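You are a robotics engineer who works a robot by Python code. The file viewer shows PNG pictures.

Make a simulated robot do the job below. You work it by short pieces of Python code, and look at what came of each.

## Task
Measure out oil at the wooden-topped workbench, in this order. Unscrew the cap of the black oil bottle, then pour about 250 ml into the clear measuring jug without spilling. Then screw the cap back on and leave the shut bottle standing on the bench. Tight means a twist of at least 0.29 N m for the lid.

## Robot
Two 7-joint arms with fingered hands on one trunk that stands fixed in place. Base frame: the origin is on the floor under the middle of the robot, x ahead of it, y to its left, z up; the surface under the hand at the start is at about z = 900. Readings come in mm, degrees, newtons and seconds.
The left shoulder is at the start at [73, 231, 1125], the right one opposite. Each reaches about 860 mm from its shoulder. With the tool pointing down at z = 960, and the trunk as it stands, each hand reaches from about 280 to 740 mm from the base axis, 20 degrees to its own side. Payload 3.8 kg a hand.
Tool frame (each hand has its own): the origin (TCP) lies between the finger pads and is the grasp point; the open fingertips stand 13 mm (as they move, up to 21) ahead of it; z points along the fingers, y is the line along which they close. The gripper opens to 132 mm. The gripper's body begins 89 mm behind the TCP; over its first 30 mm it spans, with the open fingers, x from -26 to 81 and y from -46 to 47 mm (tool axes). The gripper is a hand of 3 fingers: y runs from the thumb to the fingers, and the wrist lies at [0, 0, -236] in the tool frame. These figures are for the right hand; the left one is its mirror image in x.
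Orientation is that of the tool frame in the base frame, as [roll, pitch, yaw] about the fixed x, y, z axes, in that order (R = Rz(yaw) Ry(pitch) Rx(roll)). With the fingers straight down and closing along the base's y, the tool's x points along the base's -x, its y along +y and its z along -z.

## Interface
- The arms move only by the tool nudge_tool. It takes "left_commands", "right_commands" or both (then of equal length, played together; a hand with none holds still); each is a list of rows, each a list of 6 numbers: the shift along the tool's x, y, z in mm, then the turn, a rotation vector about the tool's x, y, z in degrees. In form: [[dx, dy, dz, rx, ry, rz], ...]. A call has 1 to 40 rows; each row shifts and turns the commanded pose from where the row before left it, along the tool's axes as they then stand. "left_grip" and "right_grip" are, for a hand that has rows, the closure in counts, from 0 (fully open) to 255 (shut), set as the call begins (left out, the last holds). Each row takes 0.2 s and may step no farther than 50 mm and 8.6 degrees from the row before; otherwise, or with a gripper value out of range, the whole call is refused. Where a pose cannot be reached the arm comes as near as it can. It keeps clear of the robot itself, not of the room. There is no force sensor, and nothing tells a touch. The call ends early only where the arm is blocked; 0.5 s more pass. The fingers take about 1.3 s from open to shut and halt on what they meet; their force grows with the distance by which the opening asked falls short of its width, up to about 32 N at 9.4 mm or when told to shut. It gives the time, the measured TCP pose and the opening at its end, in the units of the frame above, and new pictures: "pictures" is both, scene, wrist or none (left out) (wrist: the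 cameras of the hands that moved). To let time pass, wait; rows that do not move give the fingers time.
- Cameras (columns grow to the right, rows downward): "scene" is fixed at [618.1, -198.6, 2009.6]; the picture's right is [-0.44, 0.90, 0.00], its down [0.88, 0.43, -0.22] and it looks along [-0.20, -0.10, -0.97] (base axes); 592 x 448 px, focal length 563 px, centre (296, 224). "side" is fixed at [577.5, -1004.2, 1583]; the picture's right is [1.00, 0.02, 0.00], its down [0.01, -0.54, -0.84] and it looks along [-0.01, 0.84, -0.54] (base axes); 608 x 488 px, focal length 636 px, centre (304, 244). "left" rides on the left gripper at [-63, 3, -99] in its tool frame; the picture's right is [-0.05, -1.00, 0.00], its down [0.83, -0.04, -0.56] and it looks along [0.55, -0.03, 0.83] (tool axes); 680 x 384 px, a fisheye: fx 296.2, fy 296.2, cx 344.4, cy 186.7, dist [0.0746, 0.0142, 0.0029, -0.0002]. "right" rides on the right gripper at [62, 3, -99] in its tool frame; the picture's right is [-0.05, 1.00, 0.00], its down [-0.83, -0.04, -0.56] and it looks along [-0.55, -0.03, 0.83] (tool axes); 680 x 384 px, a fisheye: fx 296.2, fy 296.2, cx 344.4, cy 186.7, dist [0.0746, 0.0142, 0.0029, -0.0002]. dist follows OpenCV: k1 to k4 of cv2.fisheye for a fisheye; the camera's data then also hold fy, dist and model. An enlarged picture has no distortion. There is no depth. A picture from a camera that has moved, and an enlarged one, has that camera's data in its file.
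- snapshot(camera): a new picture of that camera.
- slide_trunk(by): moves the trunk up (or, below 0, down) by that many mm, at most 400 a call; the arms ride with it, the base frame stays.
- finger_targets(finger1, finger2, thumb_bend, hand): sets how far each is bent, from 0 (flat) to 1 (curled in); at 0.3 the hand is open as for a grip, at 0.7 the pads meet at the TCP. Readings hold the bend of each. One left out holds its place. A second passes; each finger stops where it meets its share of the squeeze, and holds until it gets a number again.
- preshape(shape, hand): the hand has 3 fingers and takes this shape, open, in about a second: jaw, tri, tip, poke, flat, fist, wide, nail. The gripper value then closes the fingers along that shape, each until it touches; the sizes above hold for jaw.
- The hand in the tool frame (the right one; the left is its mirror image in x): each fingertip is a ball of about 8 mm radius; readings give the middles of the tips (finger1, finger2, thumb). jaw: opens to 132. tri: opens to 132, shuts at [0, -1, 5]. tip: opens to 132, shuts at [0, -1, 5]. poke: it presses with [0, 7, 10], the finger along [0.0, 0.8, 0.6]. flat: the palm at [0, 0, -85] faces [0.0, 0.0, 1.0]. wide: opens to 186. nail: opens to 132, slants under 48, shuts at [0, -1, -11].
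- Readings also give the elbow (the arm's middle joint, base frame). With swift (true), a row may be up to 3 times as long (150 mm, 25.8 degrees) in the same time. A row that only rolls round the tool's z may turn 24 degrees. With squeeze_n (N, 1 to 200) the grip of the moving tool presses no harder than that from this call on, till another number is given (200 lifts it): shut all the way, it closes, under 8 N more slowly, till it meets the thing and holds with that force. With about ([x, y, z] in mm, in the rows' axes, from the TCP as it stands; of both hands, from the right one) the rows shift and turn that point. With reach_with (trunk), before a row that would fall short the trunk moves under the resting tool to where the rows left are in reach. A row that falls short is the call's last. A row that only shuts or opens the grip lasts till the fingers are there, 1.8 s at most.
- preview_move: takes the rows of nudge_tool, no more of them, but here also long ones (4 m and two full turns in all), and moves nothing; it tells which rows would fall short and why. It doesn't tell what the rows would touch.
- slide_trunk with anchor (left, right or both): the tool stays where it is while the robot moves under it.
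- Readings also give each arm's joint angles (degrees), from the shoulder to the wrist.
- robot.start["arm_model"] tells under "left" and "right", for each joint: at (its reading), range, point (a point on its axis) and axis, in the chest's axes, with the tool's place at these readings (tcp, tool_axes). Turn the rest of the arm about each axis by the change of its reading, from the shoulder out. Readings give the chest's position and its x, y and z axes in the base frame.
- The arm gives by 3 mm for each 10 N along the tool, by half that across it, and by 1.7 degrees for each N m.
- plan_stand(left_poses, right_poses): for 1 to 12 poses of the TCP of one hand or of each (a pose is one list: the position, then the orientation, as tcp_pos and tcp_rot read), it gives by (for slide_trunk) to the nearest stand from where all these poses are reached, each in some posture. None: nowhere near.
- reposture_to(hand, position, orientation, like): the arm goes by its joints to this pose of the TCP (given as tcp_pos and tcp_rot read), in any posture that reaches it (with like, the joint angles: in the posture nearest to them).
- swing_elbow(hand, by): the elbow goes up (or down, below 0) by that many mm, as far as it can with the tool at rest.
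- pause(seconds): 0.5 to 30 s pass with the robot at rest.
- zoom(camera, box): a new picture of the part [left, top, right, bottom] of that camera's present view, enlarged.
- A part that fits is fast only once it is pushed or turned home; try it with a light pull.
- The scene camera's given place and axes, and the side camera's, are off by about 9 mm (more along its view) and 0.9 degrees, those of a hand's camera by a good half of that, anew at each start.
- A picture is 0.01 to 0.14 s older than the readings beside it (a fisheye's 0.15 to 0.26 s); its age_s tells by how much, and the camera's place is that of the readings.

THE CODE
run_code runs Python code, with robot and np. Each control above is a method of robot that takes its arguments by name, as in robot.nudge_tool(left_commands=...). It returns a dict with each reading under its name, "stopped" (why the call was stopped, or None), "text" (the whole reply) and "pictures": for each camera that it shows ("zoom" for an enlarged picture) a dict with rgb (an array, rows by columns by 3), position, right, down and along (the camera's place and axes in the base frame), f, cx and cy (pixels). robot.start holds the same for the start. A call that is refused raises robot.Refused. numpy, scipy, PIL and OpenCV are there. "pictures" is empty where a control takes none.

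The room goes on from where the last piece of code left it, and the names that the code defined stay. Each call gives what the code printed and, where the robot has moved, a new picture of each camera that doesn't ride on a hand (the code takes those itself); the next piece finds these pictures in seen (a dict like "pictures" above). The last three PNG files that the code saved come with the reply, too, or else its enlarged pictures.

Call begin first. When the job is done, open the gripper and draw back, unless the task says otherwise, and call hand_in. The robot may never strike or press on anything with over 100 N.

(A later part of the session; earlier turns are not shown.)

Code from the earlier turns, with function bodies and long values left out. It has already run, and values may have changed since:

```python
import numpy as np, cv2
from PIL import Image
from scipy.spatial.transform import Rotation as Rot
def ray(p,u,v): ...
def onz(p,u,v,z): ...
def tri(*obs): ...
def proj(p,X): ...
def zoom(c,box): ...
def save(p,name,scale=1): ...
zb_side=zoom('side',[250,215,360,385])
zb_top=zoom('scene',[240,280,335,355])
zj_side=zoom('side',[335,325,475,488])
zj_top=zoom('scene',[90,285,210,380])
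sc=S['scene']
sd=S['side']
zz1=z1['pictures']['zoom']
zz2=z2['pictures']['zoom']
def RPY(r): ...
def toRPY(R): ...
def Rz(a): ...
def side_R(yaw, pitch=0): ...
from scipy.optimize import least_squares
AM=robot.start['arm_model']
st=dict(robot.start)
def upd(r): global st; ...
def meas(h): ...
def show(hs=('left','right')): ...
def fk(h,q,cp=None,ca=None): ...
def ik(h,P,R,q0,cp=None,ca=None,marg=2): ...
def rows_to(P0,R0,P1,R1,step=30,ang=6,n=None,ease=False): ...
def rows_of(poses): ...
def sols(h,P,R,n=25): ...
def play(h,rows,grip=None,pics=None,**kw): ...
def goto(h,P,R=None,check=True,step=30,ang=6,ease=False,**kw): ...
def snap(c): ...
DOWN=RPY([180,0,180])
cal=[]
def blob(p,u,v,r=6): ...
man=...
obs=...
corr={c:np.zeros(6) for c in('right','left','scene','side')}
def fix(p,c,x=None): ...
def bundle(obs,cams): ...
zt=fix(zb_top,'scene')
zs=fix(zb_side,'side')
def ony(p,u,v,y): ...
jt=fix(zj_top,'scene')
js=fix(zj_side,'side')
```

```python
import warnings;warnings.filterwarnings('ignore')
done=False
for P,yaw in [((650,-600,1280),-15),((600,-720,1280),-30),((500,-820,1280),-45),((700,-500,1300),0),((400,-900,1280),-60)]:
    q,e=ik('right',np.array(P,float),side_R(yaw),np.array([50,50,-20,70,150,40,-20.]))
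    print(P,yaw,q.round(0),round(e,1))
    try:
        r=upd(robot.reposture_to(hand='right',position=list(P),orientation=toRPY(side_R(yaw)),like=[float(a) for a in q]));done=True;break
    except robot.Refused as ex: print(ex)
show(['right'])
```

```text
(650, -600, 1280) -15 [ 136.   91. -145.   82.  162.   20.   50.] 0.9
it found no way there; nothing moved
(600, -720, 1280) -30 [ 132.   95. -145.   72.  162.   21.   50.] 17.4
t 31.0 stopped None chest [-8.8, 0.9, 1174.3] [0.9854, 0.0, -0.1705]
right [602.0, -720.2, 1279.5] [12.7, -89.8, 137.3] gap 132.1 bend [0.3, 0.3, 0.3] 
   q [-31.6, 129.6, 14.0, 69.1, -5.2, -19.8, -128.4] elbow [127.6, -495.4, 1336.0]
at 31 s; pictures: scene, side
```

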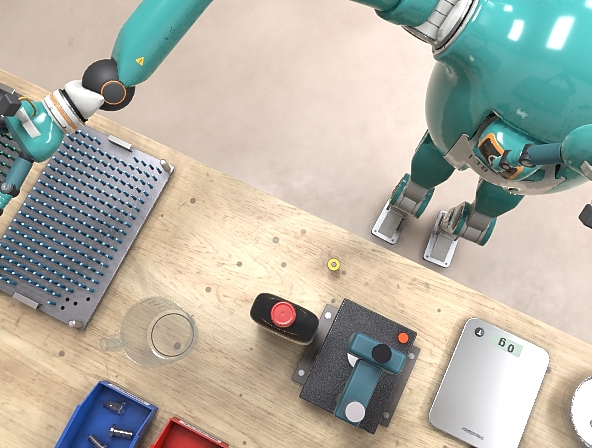

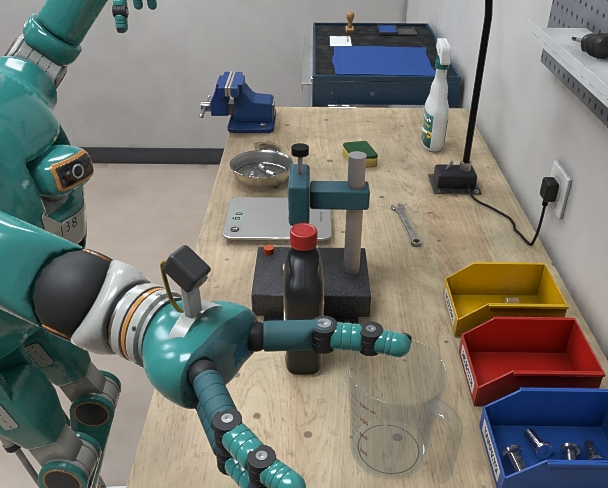

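```python
def ikel(h,P,R,q0,ez):
    rg=np.array(AM[h]['range'])+[2,-2];q0=np.clip(np.array(q0,float),rg[:,0]+.01,rg[:,1]-.01)
    def f(q):
        p,r,pts=fk(h,q)
        return np.r_[p-P,Rot.from_matrix(r.T@R).as_rotvec()*300,(pts[3][2]-ez)*0.1]
    s=least_squares(f,q0,bounds=(rg[:,0],rg[:,1]))
    return s.x,np.linalg.norm(s.fun[:6]),fk(h,s.x)[2][3]
for P,yaw in [((560,-520,1200),5),((570,-250,1020),4),((420,-110,1020),35),((680,-310,1100),0)]:
    print(P)
    for ez in (950,1000,1050,1100,1150):
        q,e,el=ikel('right',np.array(P,float),side_R(yaw),[30,58,-38,121,151,50,-5],ez);print('   ',q.round(0),round(e,1),el.round(0))
```

```text
(560, -520, 1200)
    [-11.  94.  21. 102. 162.   5.  22.] 5.2 [  26. -564. 1197.]
    [-12.  94.  21. 102. 162.   5.  23.] 4.2 [  26. -564. 1199.]
    [-12.  95.  21. 102. 162.   5.  23.] 3.2 [  26. -564. 1201.]
    [-13.  95.  22. 102. 162.   5.  23.] 2.2 [  26. -563. 1204.]
    [ 146.  119. -145.  104.  113.   10.   73.] 1.5 [  28. -552. 1247.]
(570, -250, 1020)
    [ 22.  46. -22. 123. 158.  44. -25.] 0.0 [ 115. -458.  950.]
    [ 28.  57. -33. 123. 153.  50.  -9.] 0.0 [ 137. -490. 1000.]
    [ 37.  65. -46. 123. 150.  55.   4.] 0.0 [ 160. -508. 1050.]
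    [ 49.  72. -63. 124. 149.  61.  15.] 0.0 [ 185. -513. 1100.]
    [ 66.  75. -84. 124. 148.  67.  26.] 0.0 [ 211. -506. 1150.]
(420, -110, 1020)
    [ 13.  55. -30. 142. 162.  29. -27.] 0.5 [  65. -493.  972.]
    [ 17.  60. -36. 142. 153.  31. -15.] 0.6 [  83. -507.  997.]
    [ 26.  67. -47. 142. 142.  37.   1.] 2.4 [ 113. -522. 1038.]
    [ 38.  73. -62. 142. 134.  43.  14.] 4.4 [ 145. -526. 1081.]
    [  73.   76. -104.  142.  125.   61.   32.] 5.6 [ 215. -505. 1166.]
(680, -310, 1100)
    [ 53.  67. -47. 103. 162.  44.   4.] 11.6 [ 210. -497. 1100.]
    [ 57.  69. -52. 104. 162.  45.   8.] 9.5 [ 213. -499. 1117.]
    [ 61.  71. -58. 104. 162.  46.  12.] 7.3 [ 216. -501. 1136.]
    [ 67.  73. -65. 104. 162.  47.  16.] 4.9 [ 220. -500. 1156.]
    [ 73.  75. -74. 105. 162.  48.  21.] 2.6 [ 225. -498. 1177.]
at 31 s; pictures: none, as the robot has not moved
```

```python
def SR(yaw,roll=0):  # right hand, camera below; roll>0 tips the bottle's top to the hand's right
    return side_R(yaw)@Rz(180+roll)
P=np.array((560,-560,1200.))
q,e,el=ikel('right',P,SR(0),[30,40,-20,100,-10,-30,-30],1000);print(q,e,el)
try:
    r=upd(robot.reposture_to(hand='right',position=list(P),orientation=toRPY(SR(0)),like=[float(a) for a in q]))
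except robot.Refused as ex: print(ex)
show()
```

```text
[ 22.44  53.06  35.57 100.67  61.65 -46.68 -99.19] 3.908310391244151e-13 [ 109.16 -501.23 1000.  ]
t 33.6 stopped None chest [-7.2, 0.6, 1175.3] [0.985, 0.0, -0.1725]
left [305.5, 1.4, 1363.7] [-179.9, 0.1, 179.9] gap 131.7 bend [0.3, 0.3, 0.3] 
   q [146.6, 40.7, -71.5, 73.1, -43.7, 115.2, -10.7] elbow [235.5, 252.8, 1452.5]
right [560.6, -560.4, 1198.3] [38.5, 89.8, 38.6] gap 132.1 bend [0.3, 0.3, 0.3] 
   q [-6.7, 89.1, 21.4, 99.1, 35.9, -8.4, -35.8] elbow [24.0, -566.1, 1171.0]
at 34 s; pictures: scene, side
```

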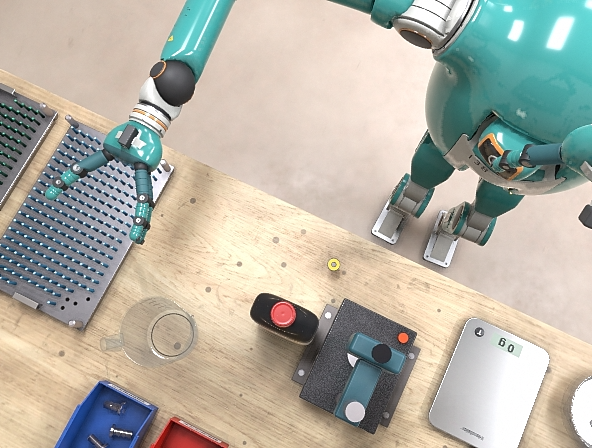

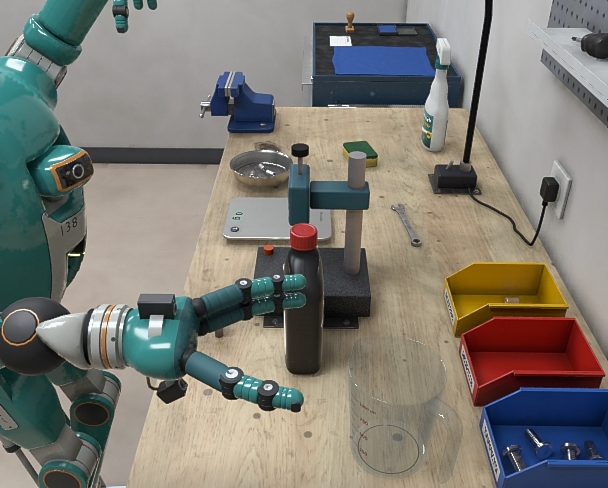

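```python
zh=zoom('scene',[30,105,200,255]);zhf=fix(zh,'scene')
p,R=meas('right')
im=zh['rgb'].copy()
for y in range(-80,81,20):
    for z in range(-100,21,20):
        u,v=proj(zhf,p+R@[0,y,z])[0];cv2.circle(im,(int(u),int(v)),2,(255,0,0),-1)
for t in st['right_fingertips']:
    u,v=proj(zhf,p+R@t)[0];cv2.circle(im,(int(u),int(v)),3,(255,255,0),-1)
save(im,'a.png',1.5)
poses=[(p,R),((480,-400,1120),SR(4)),((480,-256,1015),SR(4)),((568,-250,1015),SR(4))]
rows=[]
for a,b in zip(poses[:-1],poses[1:]): rows+=rows_to(a[0],a[1],np.array(b[0],float),b[1])
print(len(rows),robot.preview_move(right_commands=rows)['text'])
```

```text
16 every row is in reach
right fingertips at the last pose, as now bent (base frame): [[568.0, -176.0, 1004.0], [568.0, -176.0, 1028.0], [577.0, -325.0, 1016.0]]
at 34 s; pictures: scene, side, a.png
```

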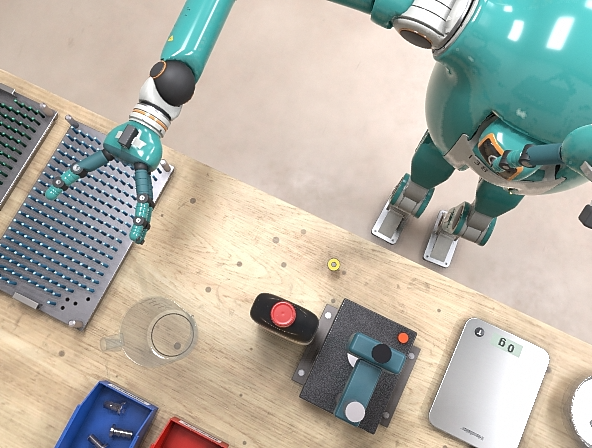

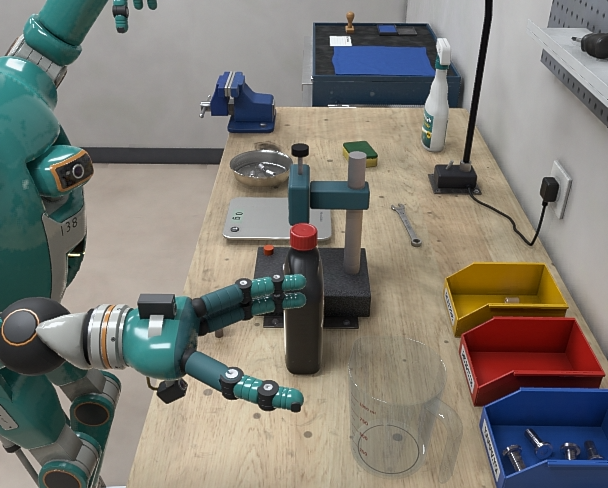

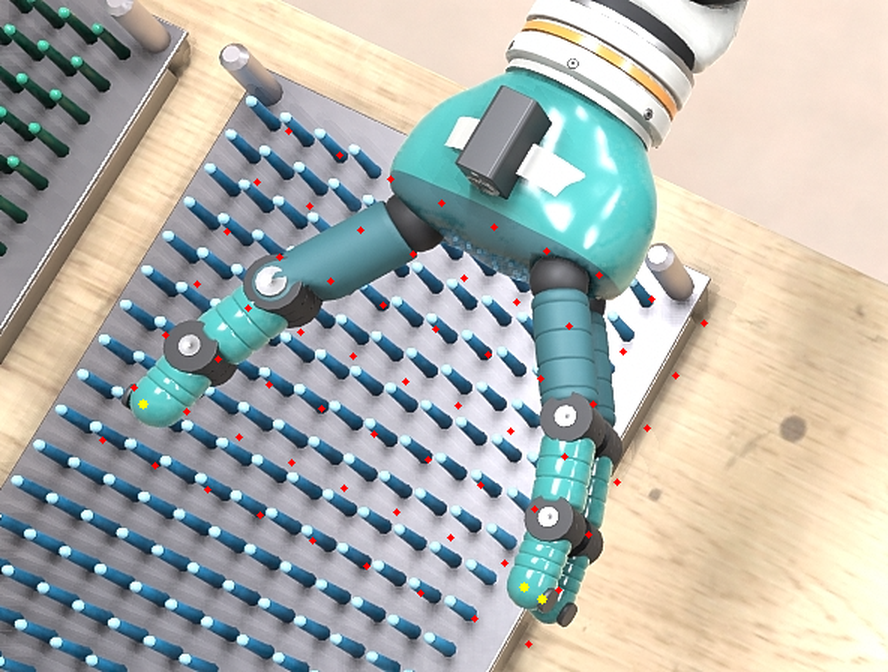

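```python
g=zb_top['rgb'].astype(float).mean(2)
pts=[]
for a in np.arange(0,360,6):
    if 20<a<165: continue
    d=np.array([np.cos(np.radians(a)),np.sin(np.radians(a))]);c=np.array([278,228])
    for r_ in np.arange(240,70,-.5):
        u,v=c+d*r_
        if 0<=v<448 and g[int(v),int(u)]<120 and not(u>484): pts.append((u,v));break
pts=np.array(pts);W=np.array([onz(zt,u,v,1035)[:2] for u,v in pts])
W=np.vstack([W,[onz(zt,u,v,1035)[:2] for u,v in [(110,262),(180,300),(260,334),(340,364),(400,378),(440,362),(465,322)]]])
def se(x):
    q=(W-x[:2])@Rz(x[2])[:2,:2]
    return ((np.abs(q[:,0]/x[3])**x[5]+np.abs(q[:,1]/x[4])**x[5])**(1/x[5])-1)*np.linalg.norm(q,axis=1)
s=least_squares(se,[568,-250,94,55,27,4],loss='soft_l1',f_scale=.5);print(s.x,np.abs(s.fun).mean())
print('spout',[onz(jt,u,v,1040) for u,v in [(470,125),(500,155),(512,190),(500,225),(440,60+270)]])
for P,yaw in [((568,-250,1012),92),((568,-250,1160),92),((420,-100,1012),60)]:
    print(P,robot.plan_stand(right_poses=[list(P)+toRPY(SR(yaw))])['text'])
```

```text
[ 567.89 -248.01   91.84   58.02   28.43    4.14] 0.3139918979412346
spout [array([ 628.87, -401.77, 1040.  ]), array([ 633.66, -387.11, 1040.  ]), array([ 642.73, -377.51, 1040.  ]), array([ 655.39, -375.65, 1040.  ]), array([ 696.56, -377.77, 1040.  ])]
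(568, -250, 1012) by: -200.0
(568, -250, 1160) by: -100.0
(420, -100, 1012) by: 0.0
at 34 s; pictures: scene, side
```

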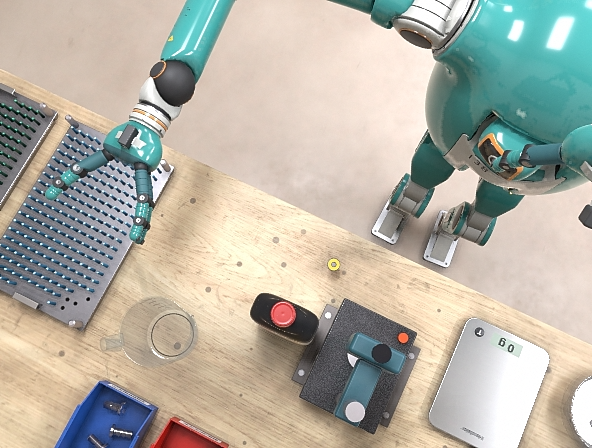

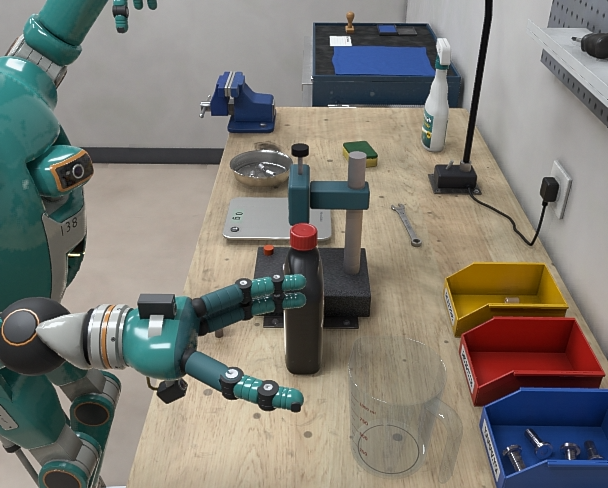

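```python
goto('right',(540,-480,1220),SR(25))
r=upd(robot.slide_trunk(by=-100,anchor='right'));show()
for P,yaw in [((568,-248,1012),92),((568,-248,1170),92),((420,-100,1012),60)]:
    print(P)
    for ez in (1000,1050,1100,1150):
        q,e,el=ikel('right',np.array(P,float),SR(yaw),[30,58,-38,60,-20,-90,-5],ez);print('   ',q.round(0),round(e,1),el.round(0))
```

```text
right at [ 539.4 -479.2 1221.5] err [-0.6  0.8  1.5] [ 0.   0.4 -0. ] q [-38.2, 103.3, 40.7, 92.7, 29.9, 25.0, -17.3]
t 38.1 stopped None chest [42.6, -1.1, 1071.4] [0.8899, 0.0, -0.4562]
left [303.5, -0.5, 1264.3] [-179.9, 0.0, 179.8] gap 131.7 bend [0.3, 0.3, 0.3] 
   q [168.0, 44.0, -72.7, 78.5, -38.7, 115.2, -2.6] elbow [274.9, 257.3, 1351.6]
right [540.2, -479.9, 1222.7] [157.2, 89.8, -177.9] gap 132.1 bend [0.3, 0.3, 0.3] 
   q [-57.7, 91.7, 94.6, 95.3, -8.1, 26.8, 25.5] elbow [33.8, -554.3, 1158.5]
(568, -248, 1012)
    [ 152.   34.  145.   90.  -93. -113.  123.] 114.1 [ 359. -261. 1261.]
    [ 152.   34.  145.   90.  -93. -113.  123.] 114.1 [ 359. -261. 1261.]
    [ 152.   34.  145.   91.  -93. -113.  123.] 114.1 [ 359. -262. 1262.]
    [ 152.   34.  145.   91.  -93. -113.  123.] 114.1 [ 359. -262. 1262.]
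(568, -248, 1170)
    [ 123.   80.  -94.   56. -162.  -92. -170.] 45.9 [ 296. -470. 1165.]
    [ 123.   80.  -94.   56. -162.  -92. -170.] 45.9 [ 296. -470. 1165.]
    [ 123.   80.  -95.   56. -162.  -92. -170.] 45.8 [ 295. -470. 1166.]
    [ 123.   80.  -95.   56. -162.  -92. -170.] 45.8 [ 295. -470. 1166.]
(420, -100, 1012)
    [  28.   85.   -9.  142. -162.   -1.  150.] 11.4 [ 143. -556. 1015.]
    [  28.   86.  -10.  142. -119.   -2.  108.] 11.5 [ 144. -556. 1024.]
    [  31.   92.  -15.  142. -100.   -7.   90.] 12.4 [ 149. -557. 1052.]
    [ 34.  95. -20. 142. -98. -11.  89.] 13.2 [ 153. -556. 1070.]
at 38 s; pictures: scene, side
```

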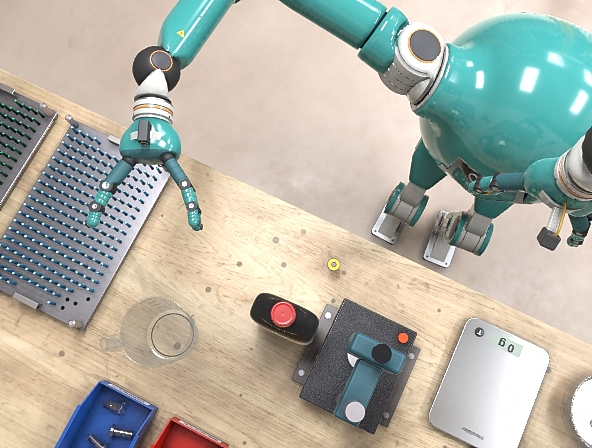

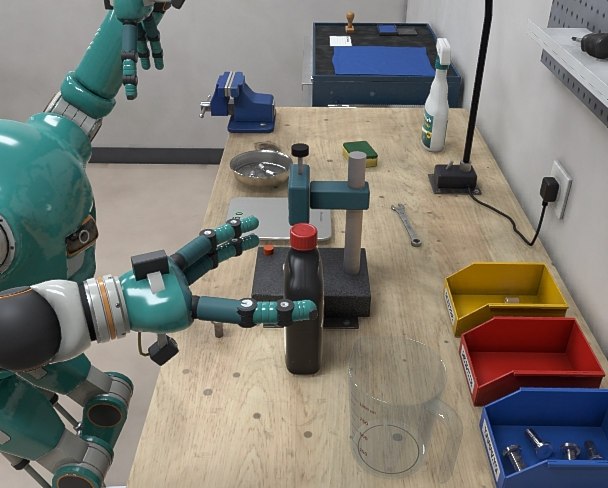

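```python
for P,yaw in [((568,-248,1012),92),((568,-248,1170),92)]:
    print(P)
    for ez in (980,1020,1060,1100,1150):
        q,e,el=ikel('right',np.array(P,float),SR(yaw),[30,58,0,60,0,90,-5],ez);print('   ',q.round(0),round(e,1),el.round(0))
def path_rows(h,wps,step=30,ang=6):
    poses=[meas(h)]+[(np.array(a,float),b) for a,b in wps];rows=[]
    for a,b in zip(poses[:-1],poses[1:]): rows+=rows_to(a[0],a[1],b[0],b[1],step,ang)
    return rows
rows=path_rows('right',[((570,-320,1200),SR(92)),((568,-248,1160),SR(92)),((568,-248,1012),SR(92))])
print(len(rows),robot.preview_move(right_commands=rows)['text'])
```

```text
(568, -248, 1012)
    [ 68.  66. -22.  66. -23.  87.   8.] 0.0 [ 279. -484.  980.]
    [ 75.  74. -42.  66.  -9.  84.  -1.] 0.0 [ 277. -495. 1020.]
    [ 86.  79. -65.  67.   4.  84. -10.] 0.0 [ 281. -497. 1060.]
    [102.  80. -93.  67.  18.  86. -19.] 0.0 [ 290. -489. 1100.]
    [ 124.   75. -132.   66.   37.   92.  -31.] 0.0 [ 312. -459. 1150.]
(568, -248, 1170)
    [ 87.  42.  29.  64. -69. 110.  48.] 0.1 [ 366. -378.  985.]
    [ 82.  63.  -5.  64. -37.  92.  34.] 0.0 [ 319. -459. 1020.]
    [ 86.  73. -26.  64. -19.  87.  23.] 0.0 [ 298. -483. 1060.]
    [ 95.  80. -49.  65.  -4.  85.  14.] 0.0 [ 286. -493. 1100.]
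    [116.  85. -85.  65.  13.  86.   3.] 0.0 [ 278. -489. 1150.]
20 every row is in reach
right fingertips at the last pose, as now bent (base frame): [[494.0, -245.0, 998.0], [494.0, -245.0, 1022.0], [643.0, -241.0, 1010.0]]
at 38 s; pictures: scene, side
```

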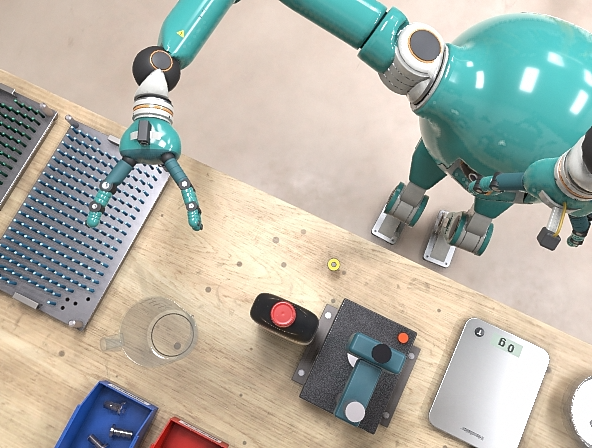

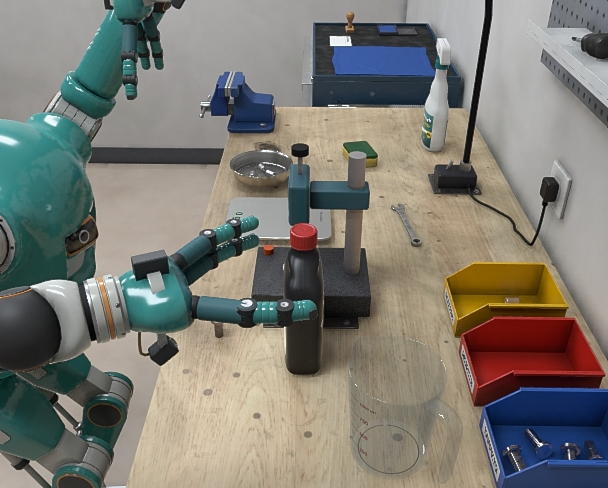

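```python
goto('right',(566,-320,1190),SR(91.5))
goto('right',(568,-262,1150),SR(91.5),grip=55)
show(['right'])
za=zoom('scene',[60,200,360,420]);zb=zoom('side',[180,150,480,488]);save(za,'a.png');save(zb,'b.png');save(snap('right'),'c.png')
```

```text
right at [ 563.9 -319.7 1188.8] err [-2.1  0.3 -1.2] [-0.  0.  0.] q [-58.7, 146.8, 79.6, 21.2, 24.1, 112.1, 6.9]
right at [ 570.2 -261.6 1149.8] err [ 2.2  0.4 -0.2] [ 0.1 -0.1 -0.1] q [-58.0, 140.1, 77.5, 47.3, 22.7, 94.7, -2.5]
t 42.4 stopped None chest [42.7, -1.2, 1071.4] [0.8898, 0.0, -0.4563]
right [570.2, -261.6, 1149.8] [-47.4, 89.9, 44.0] gap 105.9 bend [0.38, 0.38, 0.38] 
   q [-58.0, 140.1, 77.5, 47.3, 22.7, 94.7, -2.5] elbow [279.6, -451.8, 1150.5]
at 42 s; pictures: scene, side, a.png, b.png, c.png
```

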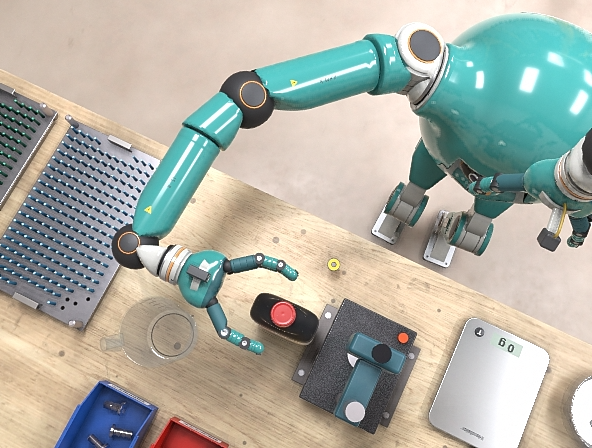

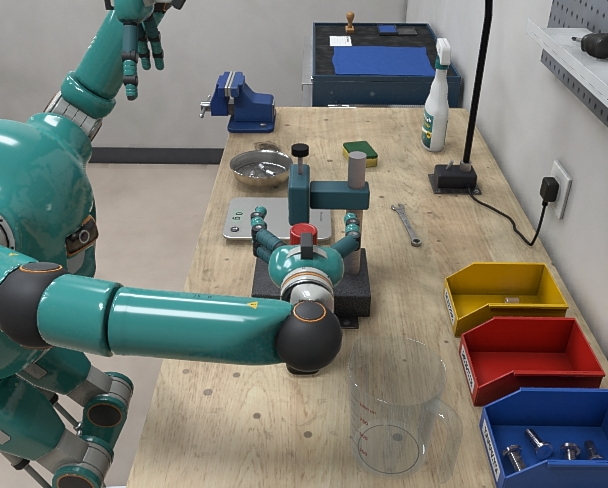

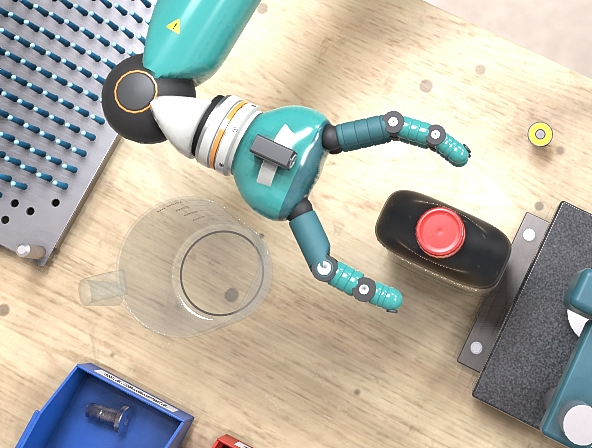

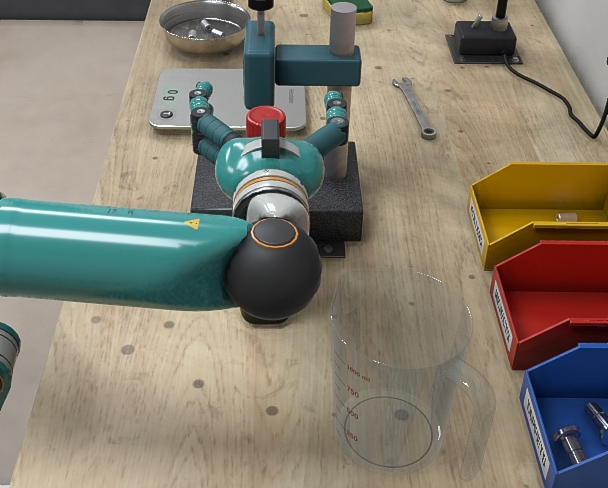

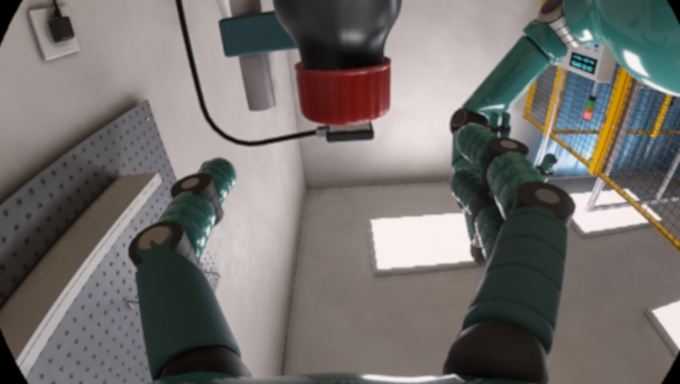

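```python
goto('right',(560,-300,1230),SR(85))
P=np.array((520,-380,1250.))
goto('right',P,SR(70))
q,e,el=ikel('right',P,SR(70),[90,75,-30,65,-10,80,20],1080);print(q,e,el)
try:
    r=upd(robot.reposture_to(hand='right',position=list(P),orientation=toRPY(SR(70)),like=[float(a) for a in q]))
except robot.Refused as ex: print(ex)
show()
```

```text
right at [ 561.3 -299.9 1230.2] err [1.3 0.1 0.2] [-0.1 -0.  -0.2] q [-47.5, 134.1, 76.1, 46.8, 20.2, 92.2, 7.8]
right at [ 519.7 -380.2 1249.7] err [-0.3 -0.2 -0.3] [-0.1  0.1  0.5] q [-37.9, 114.7, 74.3, 63.0, 11.3, 79.8, 13.6]
[ 60.58  88.94   8.22  70.01 -23.34  80.12  37.03] 4.9241482604727e-13 [ 200.81 -541.17 1080.  ]
t 47.6 stopped None chest [43.0, -1.2, 1070.3] [0.889, 0.0001, -0.4578]
left [304.1, 0.6, 1263.1] [-179.9, -0.1, 179.9] gap 131.7 bend [0.3, 0.3, 0.3] 
   q [168.1, 44.1, -72.6, 78.5, -38.7, 115.3, -2.5] elbow [275.0, 259.4, 1350.8]
right [521.4, -380.6, 1250.8] [-28.1, 89.7, 42.0] gap 103.0 bend [0.39, 0.39, 0.39] 
   q [12.3, 127.4, -0.1, 65.4, 39.1, 86.0, -0.6] elbow [159.7, -498.3, 1234.7]
at 48 s; pictures: scene, side
```

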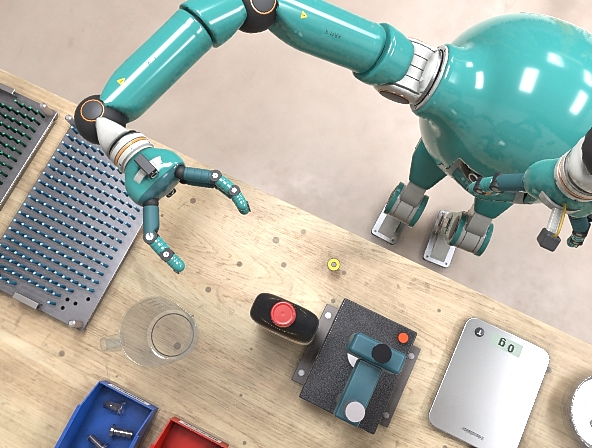

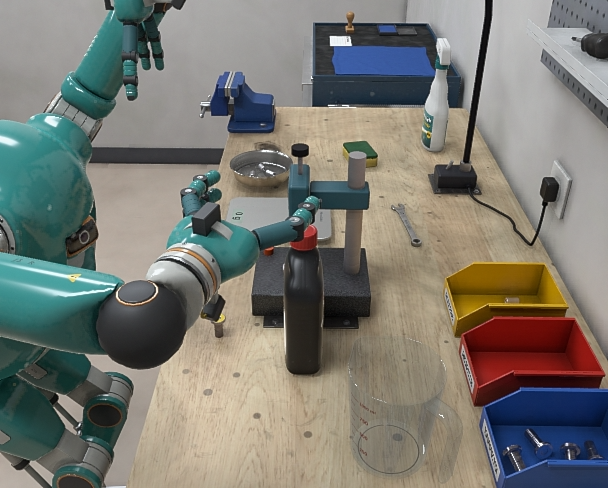

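```python
r=upd(robot.swing_elbow(hand='right',by=-160));show(['right'])
rows=path_rows('right',[((566,-290,1190),SR(91.5)),((568,-260,1150),SR(91.5)),((568,-260,1012),SR(91.5))])
print(len(rows),robot.preview_move(right_commands=rows)['text'])
```

```text
t 49.9 stopped None chest [42.0, 0.5, 1068.1] [0.8879, 0.0, -0.4599]
right [521.4, -380.5, 1250.9] [-28.9, 90.0, 41.0] gap 103.0 bend [0.39, 0.39, 0.39] 
   q [-31.8, 114.9, 68.0, 62.9, 12.3, 79.4, 13.4] elbow [160.4, -528.1, 1175.1]
11 every row is in reach
right fingertips at the last pose, as now bent (base frame): [[506.0, -256.0, 999.0], [506.0, -256.0, 1023.0], [627.0, -254.0, 1011.0]]
at 50 s; pictures: scene, side
```

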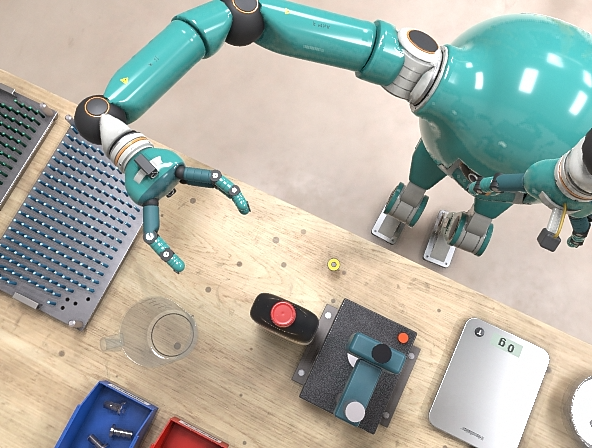

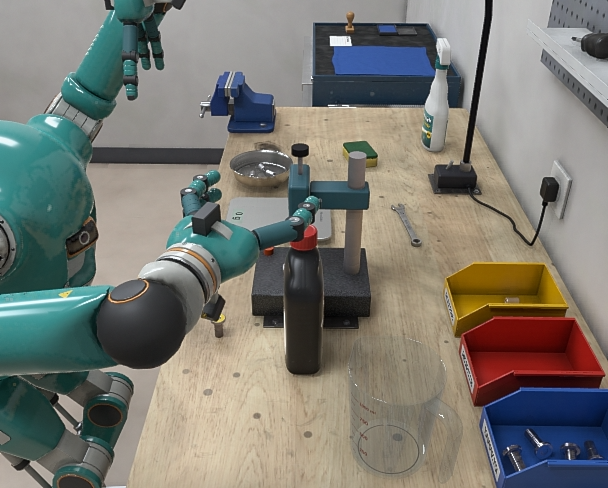

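```python
goto('right',(560,-560,1180),SR(10))
r=upd(robot.swing_elbow(hand='right',by=-180));show(['right'])
```

```text
right at [ 560.1 -561.5 1180.1] err [ 0.1 -1.5  0.1] [ 0.1 -0.2 -0.1] q [-43.4, 90.5, 78.0, 93.8, -23.7, 15.3, 35.0]
t 55.0 stopped None chest [43.0, -0.1, 1066.4] [0.8873, 0.0001, -0.4612]
right [560.2, -561.1, 1180.1] [13.2, 89.9, 23.2] gap 103.0 bend [0.39, 0.39, 0.39] 
   q [32.1, 68.7, 51.9, 96.3, -94.8, 55.6, 74.7] elbow [142.9, -538.9, 949.8]
at 55 s; pictures: scene, side
```

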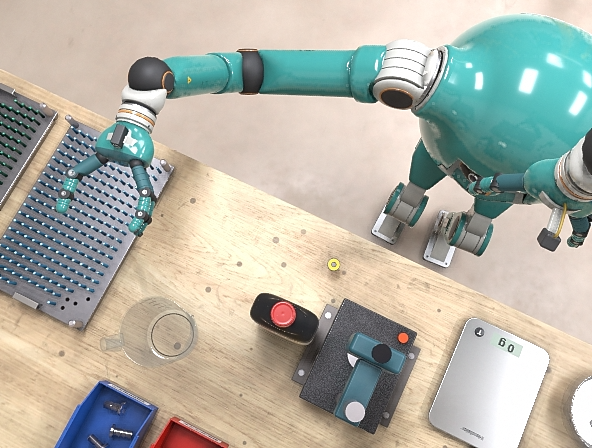

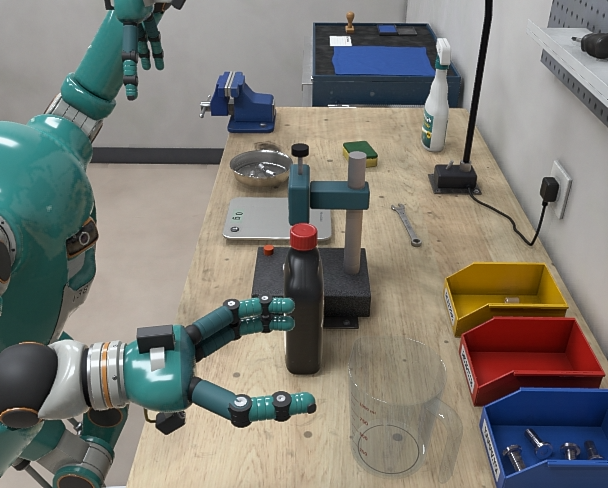

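```python
r=upd(robot.swing_elbow(hand='right',by=50));show(['right'])
goto('right',(540,-420,1170),SR(45));print(st['right_elbow'])
goto('right',(540,-340,1170),SR(75));print(st['right_elbow'])
```

```text
t 56.2 stopped None chest [43.3, -0.2, 1066.3] [0.8871, 0.0, -0.4616]
right [560.6, -561.3, 1180.1] [38.6, 89.8, 48.6] gap 103.0 bend [0.39, 0.39, 0.39] 
   q [12.9, 77.9, 53.2, 95.5, -81.7, 39.7, 74.0] elbow [91.6, -562.0, 1000.8]
right at [ 537.1 -418.3 1168.6] err [-2.9  1.7 -1.4] [0.  0.1 0.1] q [30.5, 74.8, 41.0, 93.1, -51.9, 59.9, 50.7]
[142.7, -544.5, 981.5]
right at [ 541.1 -339.7 1170.3] err [1.1 0.3 0.3] [-0.   0.1 -0.2] q [60.5, 73.2, 14.2, 74.9, -37.0, 83.0, 38.0]
[239.7, -514.8, 999.6]
at 60 s; pictures: scene, side
```

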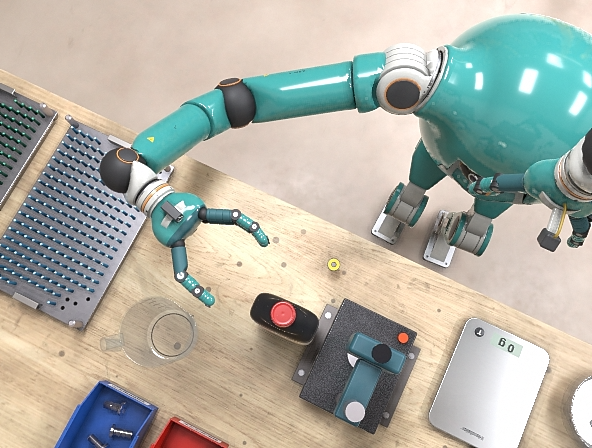

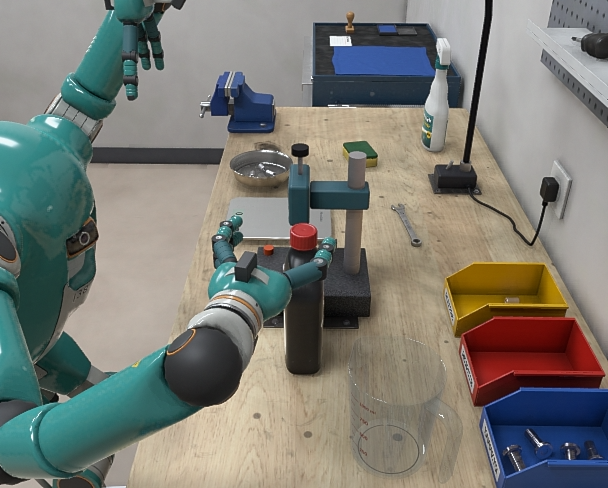

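```python
goto('right',(567,-275,1160),SR(91.5));print(st['right_elbow'])
r=upd(robot.swing_elbow(hand='right',by=50));print(st['right_elbow'])
goto('right',(568,-260,1090),SR(91.5),step=15);print(st['right_elbow'])
for i in range(2):
    play('right',[[0]*6]*3);print(st['right_tcp_pos'],st['chest position'])
za=zoom('scene',[60,200,360,420]);zb=zoom('side',[180,150,480,488]);save(za,'a.png');save(zb,'b.png');pr=snap('right');save(pr,'c.png')
```

```text
right at [ 565.5 -275.8 1159.4] err [-1.5 -0.8 -0.6] [-0.1 -0.   0.3] q [81.3, 63.3, -1.6, 59.6, -37.9, 97.1, 32.9]
[316.8, -460.0, 1016.2]
[292.3, -486.1, 1063.2]
right at [ 568.2 -259.7 1089.1] err [ 0.2  0.3 -0.9] [-0.1 -0.1  0. ] q [76.2, 72.3, -26.3, 64.5, -17.8, 87.4, 13.9]
[282.9, -489.2, 1025.2]
[568.3, -259.8, 1089.4] [42.3, -0.0, 1070.4]
[568.3, -259.8, 1089.4] [42.3, -0.0, 1070.4]
at 65 s; pictures: scene, side, a.png, b.png, c.png
```

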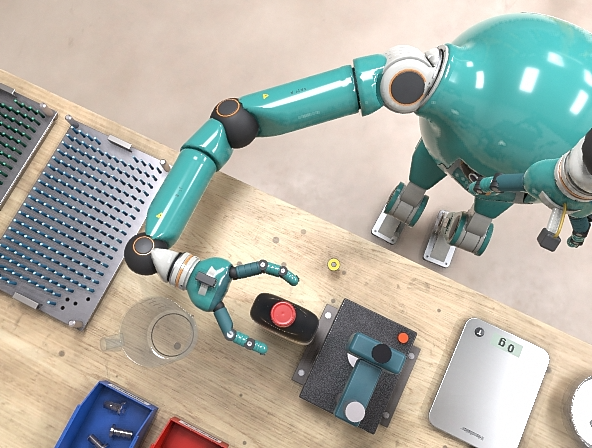

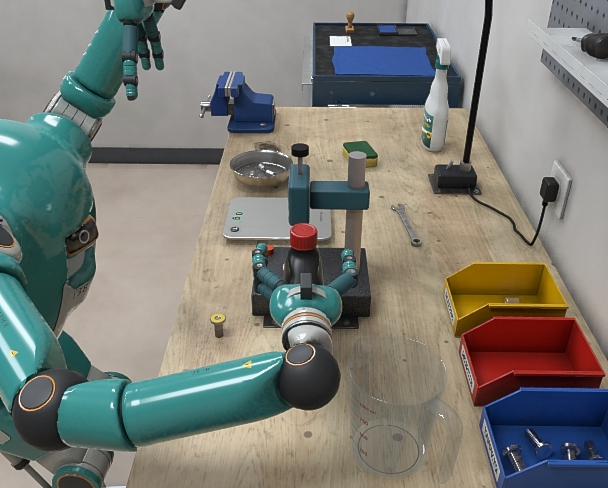

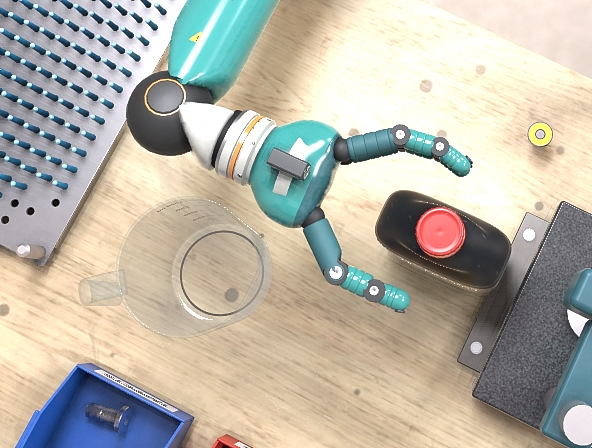

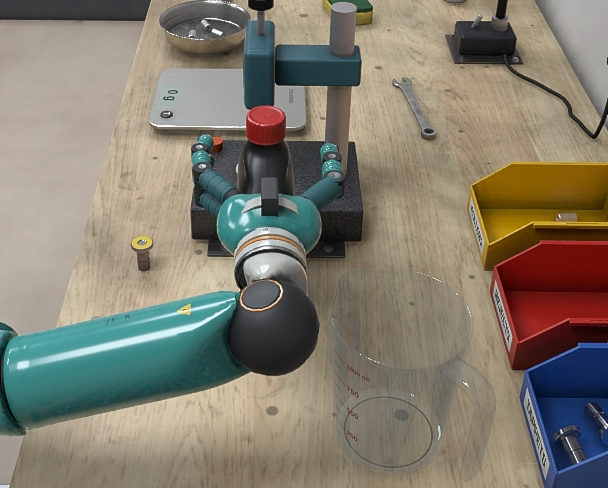

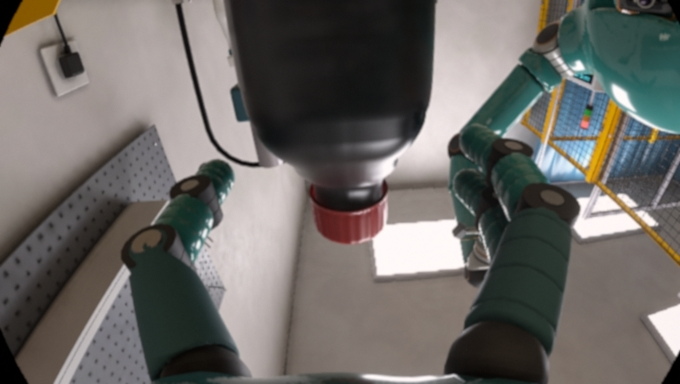

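```python
def circ(c,r,n=60,R=np.eye(3)):
    a=np.linspace(0,2*np.pi,n);return np.array(c)+(np.stack([r*np.cos(a),r*np.sin(a),0*a],1))@R.T
def overlay(p,curves,scale=2,cam=None):
    q=fix(p,cam) if cam else p
    im=np.array(Image.fromarray(p['rgb']).resize((p['rgb'].shape[1]*scale,p['rgb'].shape[0]*scale),Image.LANCZOS))
    for c in curves:
        for u,v in proj(q,c): cv2.circle(im,(int(u*scale),int(v*scale)),1,(0,255,0),-1)
    return im
save(overlay(pr,[circ((568,-249,1121),19.5),circ((568,-249,1100),19.5)],2,'right')[200:600,450:950],'a.png',2)
r=upd(robot.swing_elbow(hand='right',by=50));print(st['right_elbow'])
goto('right',(568,-260,1045),SR(91.5),step=10);print(st['right_elbow'])
goto('right',(568,-260.5,1010),SR(91.5),step=10);print(st['right_elbow'])
za=zoom('scene',[90,220,340,400]);zb=zoom('side',[200,200,480,488]);save(za,'b.png');save(zb,'c.png')
```

```text
[277.1, -496.3, 1078.2]
right at [ 565.7 -260.5 1047.4] err [-2.3 -0.5  2.4] [-0.   0.   0.1] q [83.5, 79.9, -53.9, 66.3, -0.3, 85.1, -2.0]
[273.8, -501.9, 1056.5]
right at [ 568.7 -260.5 1008.4] err [ 0.7  0.  -1.6] [-0.  -0.1 -0.5] q [80.1, 77.5, -54.1, 64.9, -1.0, 85.0, -6.0]
[274.8, -497.2, 1040.0]
at 69 s; pictures: scene, side, a.png, b.png, c.png
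```

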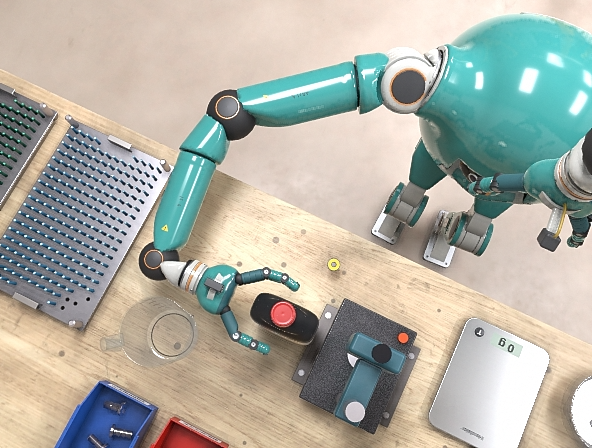

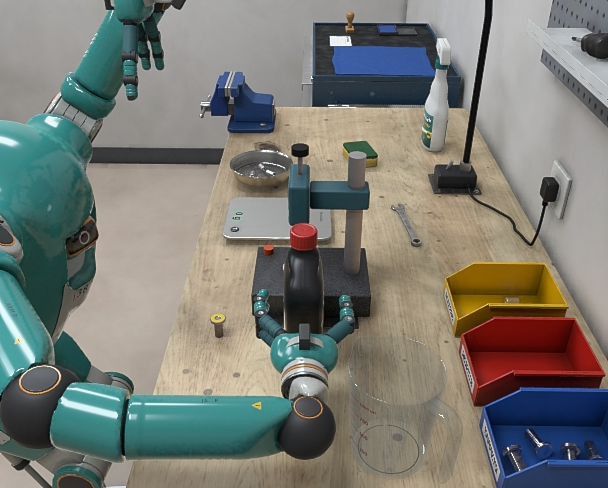

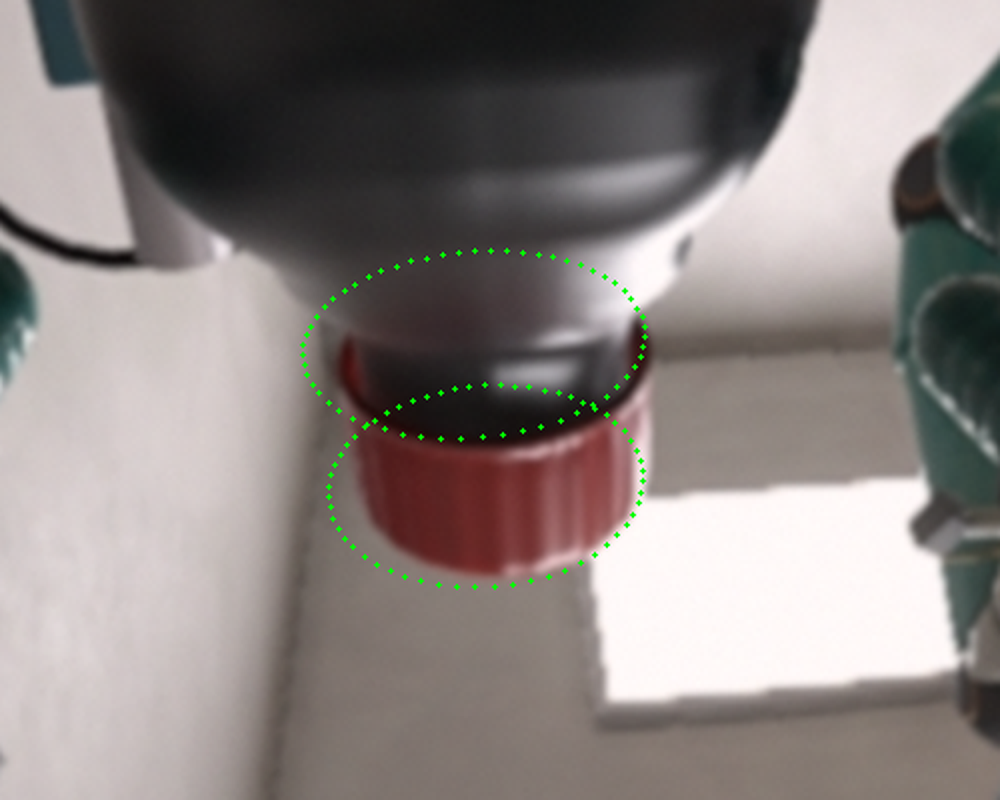

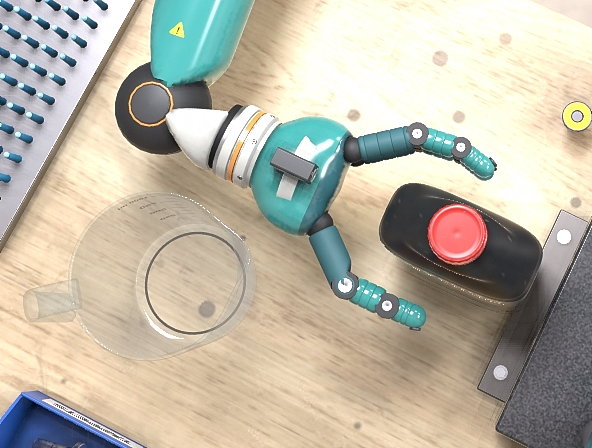

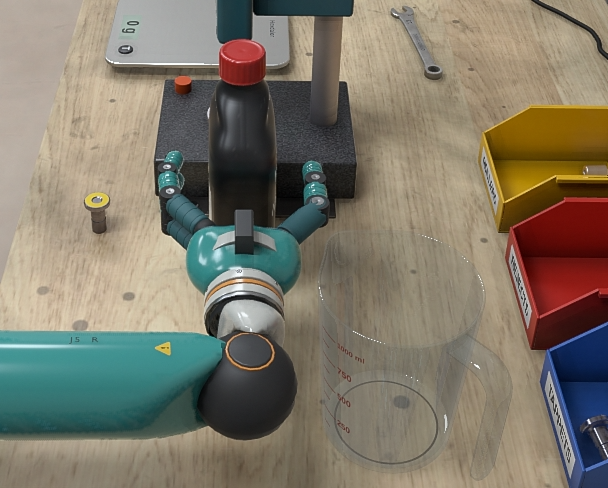

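```python
zc=zoom('scene',[225,265,335,365]);p,R=meas('right');print(st['right_fingertips'])
tips=[p+R@t for t in st['right_fingertips']]
def sup(c,yaw,a=58,b=28.4,n=4.14):
    t=np.linspace(0,2*np.pi,90);q=np.stack([a*np.sign(np.cos(t))*np.abs(np.cos(t))**(2/n),b*np.sign(np.sin(t))*np.abs(np.sin(t))**(2/n),0*t],1)
    return np.array(c)+q@Rz(yaw).T
save(overlay(zc,[circ(t,8,20) for t in tips]+[sup((567.9,-248,1035),91.8),circ((567.7,-249.6,1121),19)],2,'scene'),'a.png')
```

```text
[[11.3, 60.7, 5.7], [-12.1, 60.6, 4.5], [0.8, -61.6, 4.1]]
at 69 s; pictures: a.png
```

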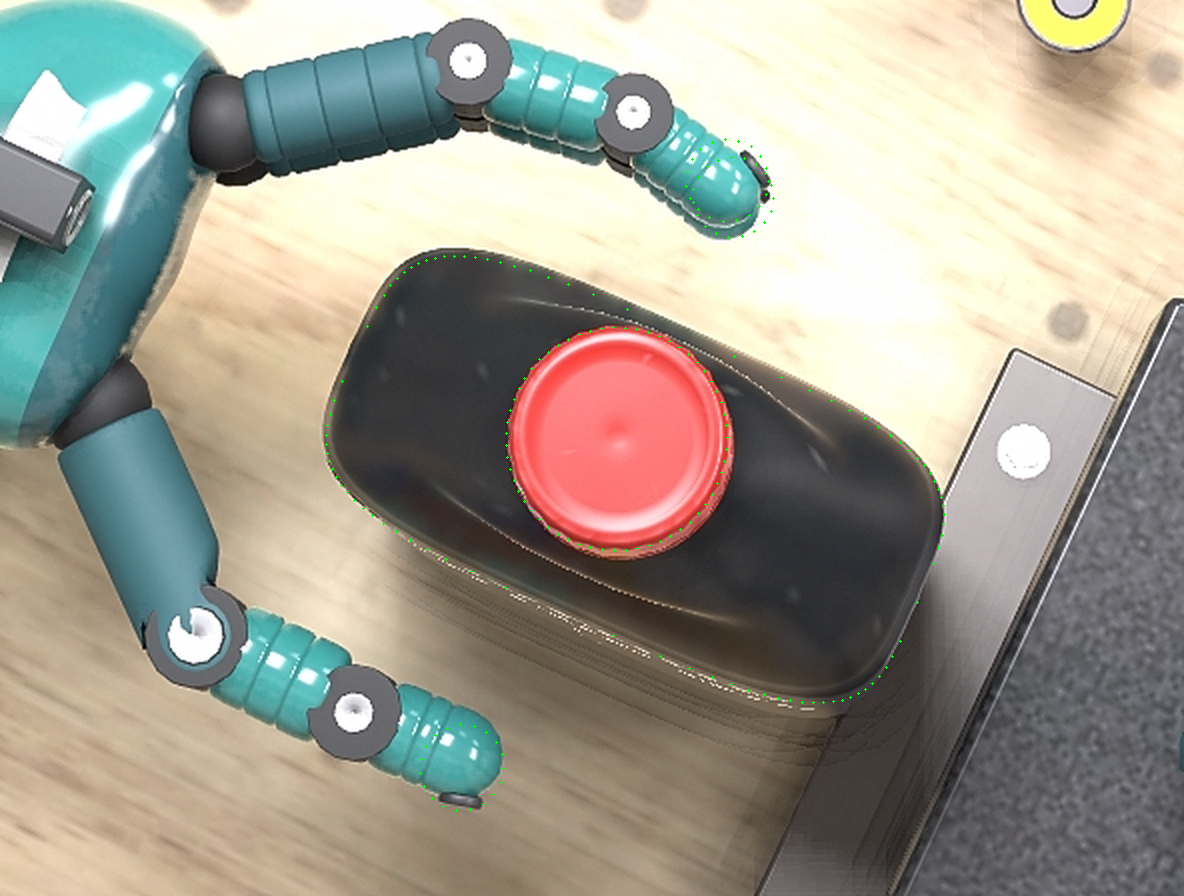

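```python
def shift(h,d,n=None,**kw):
    d=np.array(d,float);p,R=meas(h)
    n=n or max(1,int(np.ceil(np.linalg.norm(d)/10)))
    return play(h,[[float(x) for x in np.r_[R.T@d/n,0,0,0]]]*n,**kw)
shift('right',(-1.0,7,0),n=2)
play('right',[[0]*6],grip=110);show(['right']);print(st['right_fingertips'])
play('right',[[0]*6],grip=255);upd(robot.pause(seconds=0.7));show(['right']);print(st['right_fingertips'])
zc=zoom('scene',[225,265,335,365]);p,R=meas('right');tips=[p+R@t for t in st['right_fingertips']]
save(overlay(zc,[circ(t,8,20) for t in tips]+[sup((567.9,-248,1035),91.8),circ((567.7,-249.6,1121),19)],2,'scene'),'a.png');pr0=snap('right');save(pr0,'b.png')
```

```text
t 71.3 stopped None chest [41.5, -0.4, 1066.7] [0.8882, 0.0, -0.4594]
right [567.2, -253.8, 1009.6] [-136.1, 89.9, -45.0] gap 75.3 bend [0.48, 0.48, 0.48] 
   q [79.9, 77.9, -53.9, 66.7, -1.0, 83.5, -5.9] elbow [273.2, -496.8, 1040.4]
[[12.2, 45.2, 4.6], [-12.4, 46.0, 5.4], [0.0, -46.7, 5.0]]
t 73.6 stopped None chest [41.6, -0.4, 1066.7] [0.8882, 0.0, -0.4594]
right [567.3, -253.5, 1009.5] [51.6, 90.0, 142.7] gap 51.0 bend [0.55, 0.55, 0.54] 
   q [80.0, 77.8, -53.9, 66.7, -1.0, 83.5, -5.9] elbow [273.2, -496.8, 1040.4]
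[[12.0, 32.8, 5.5], [-12.3, 33.5, 5.4], [-0.5, -34.2, 3.6]]
at 74 s; pictures: scene, side, a.png, b.png
```

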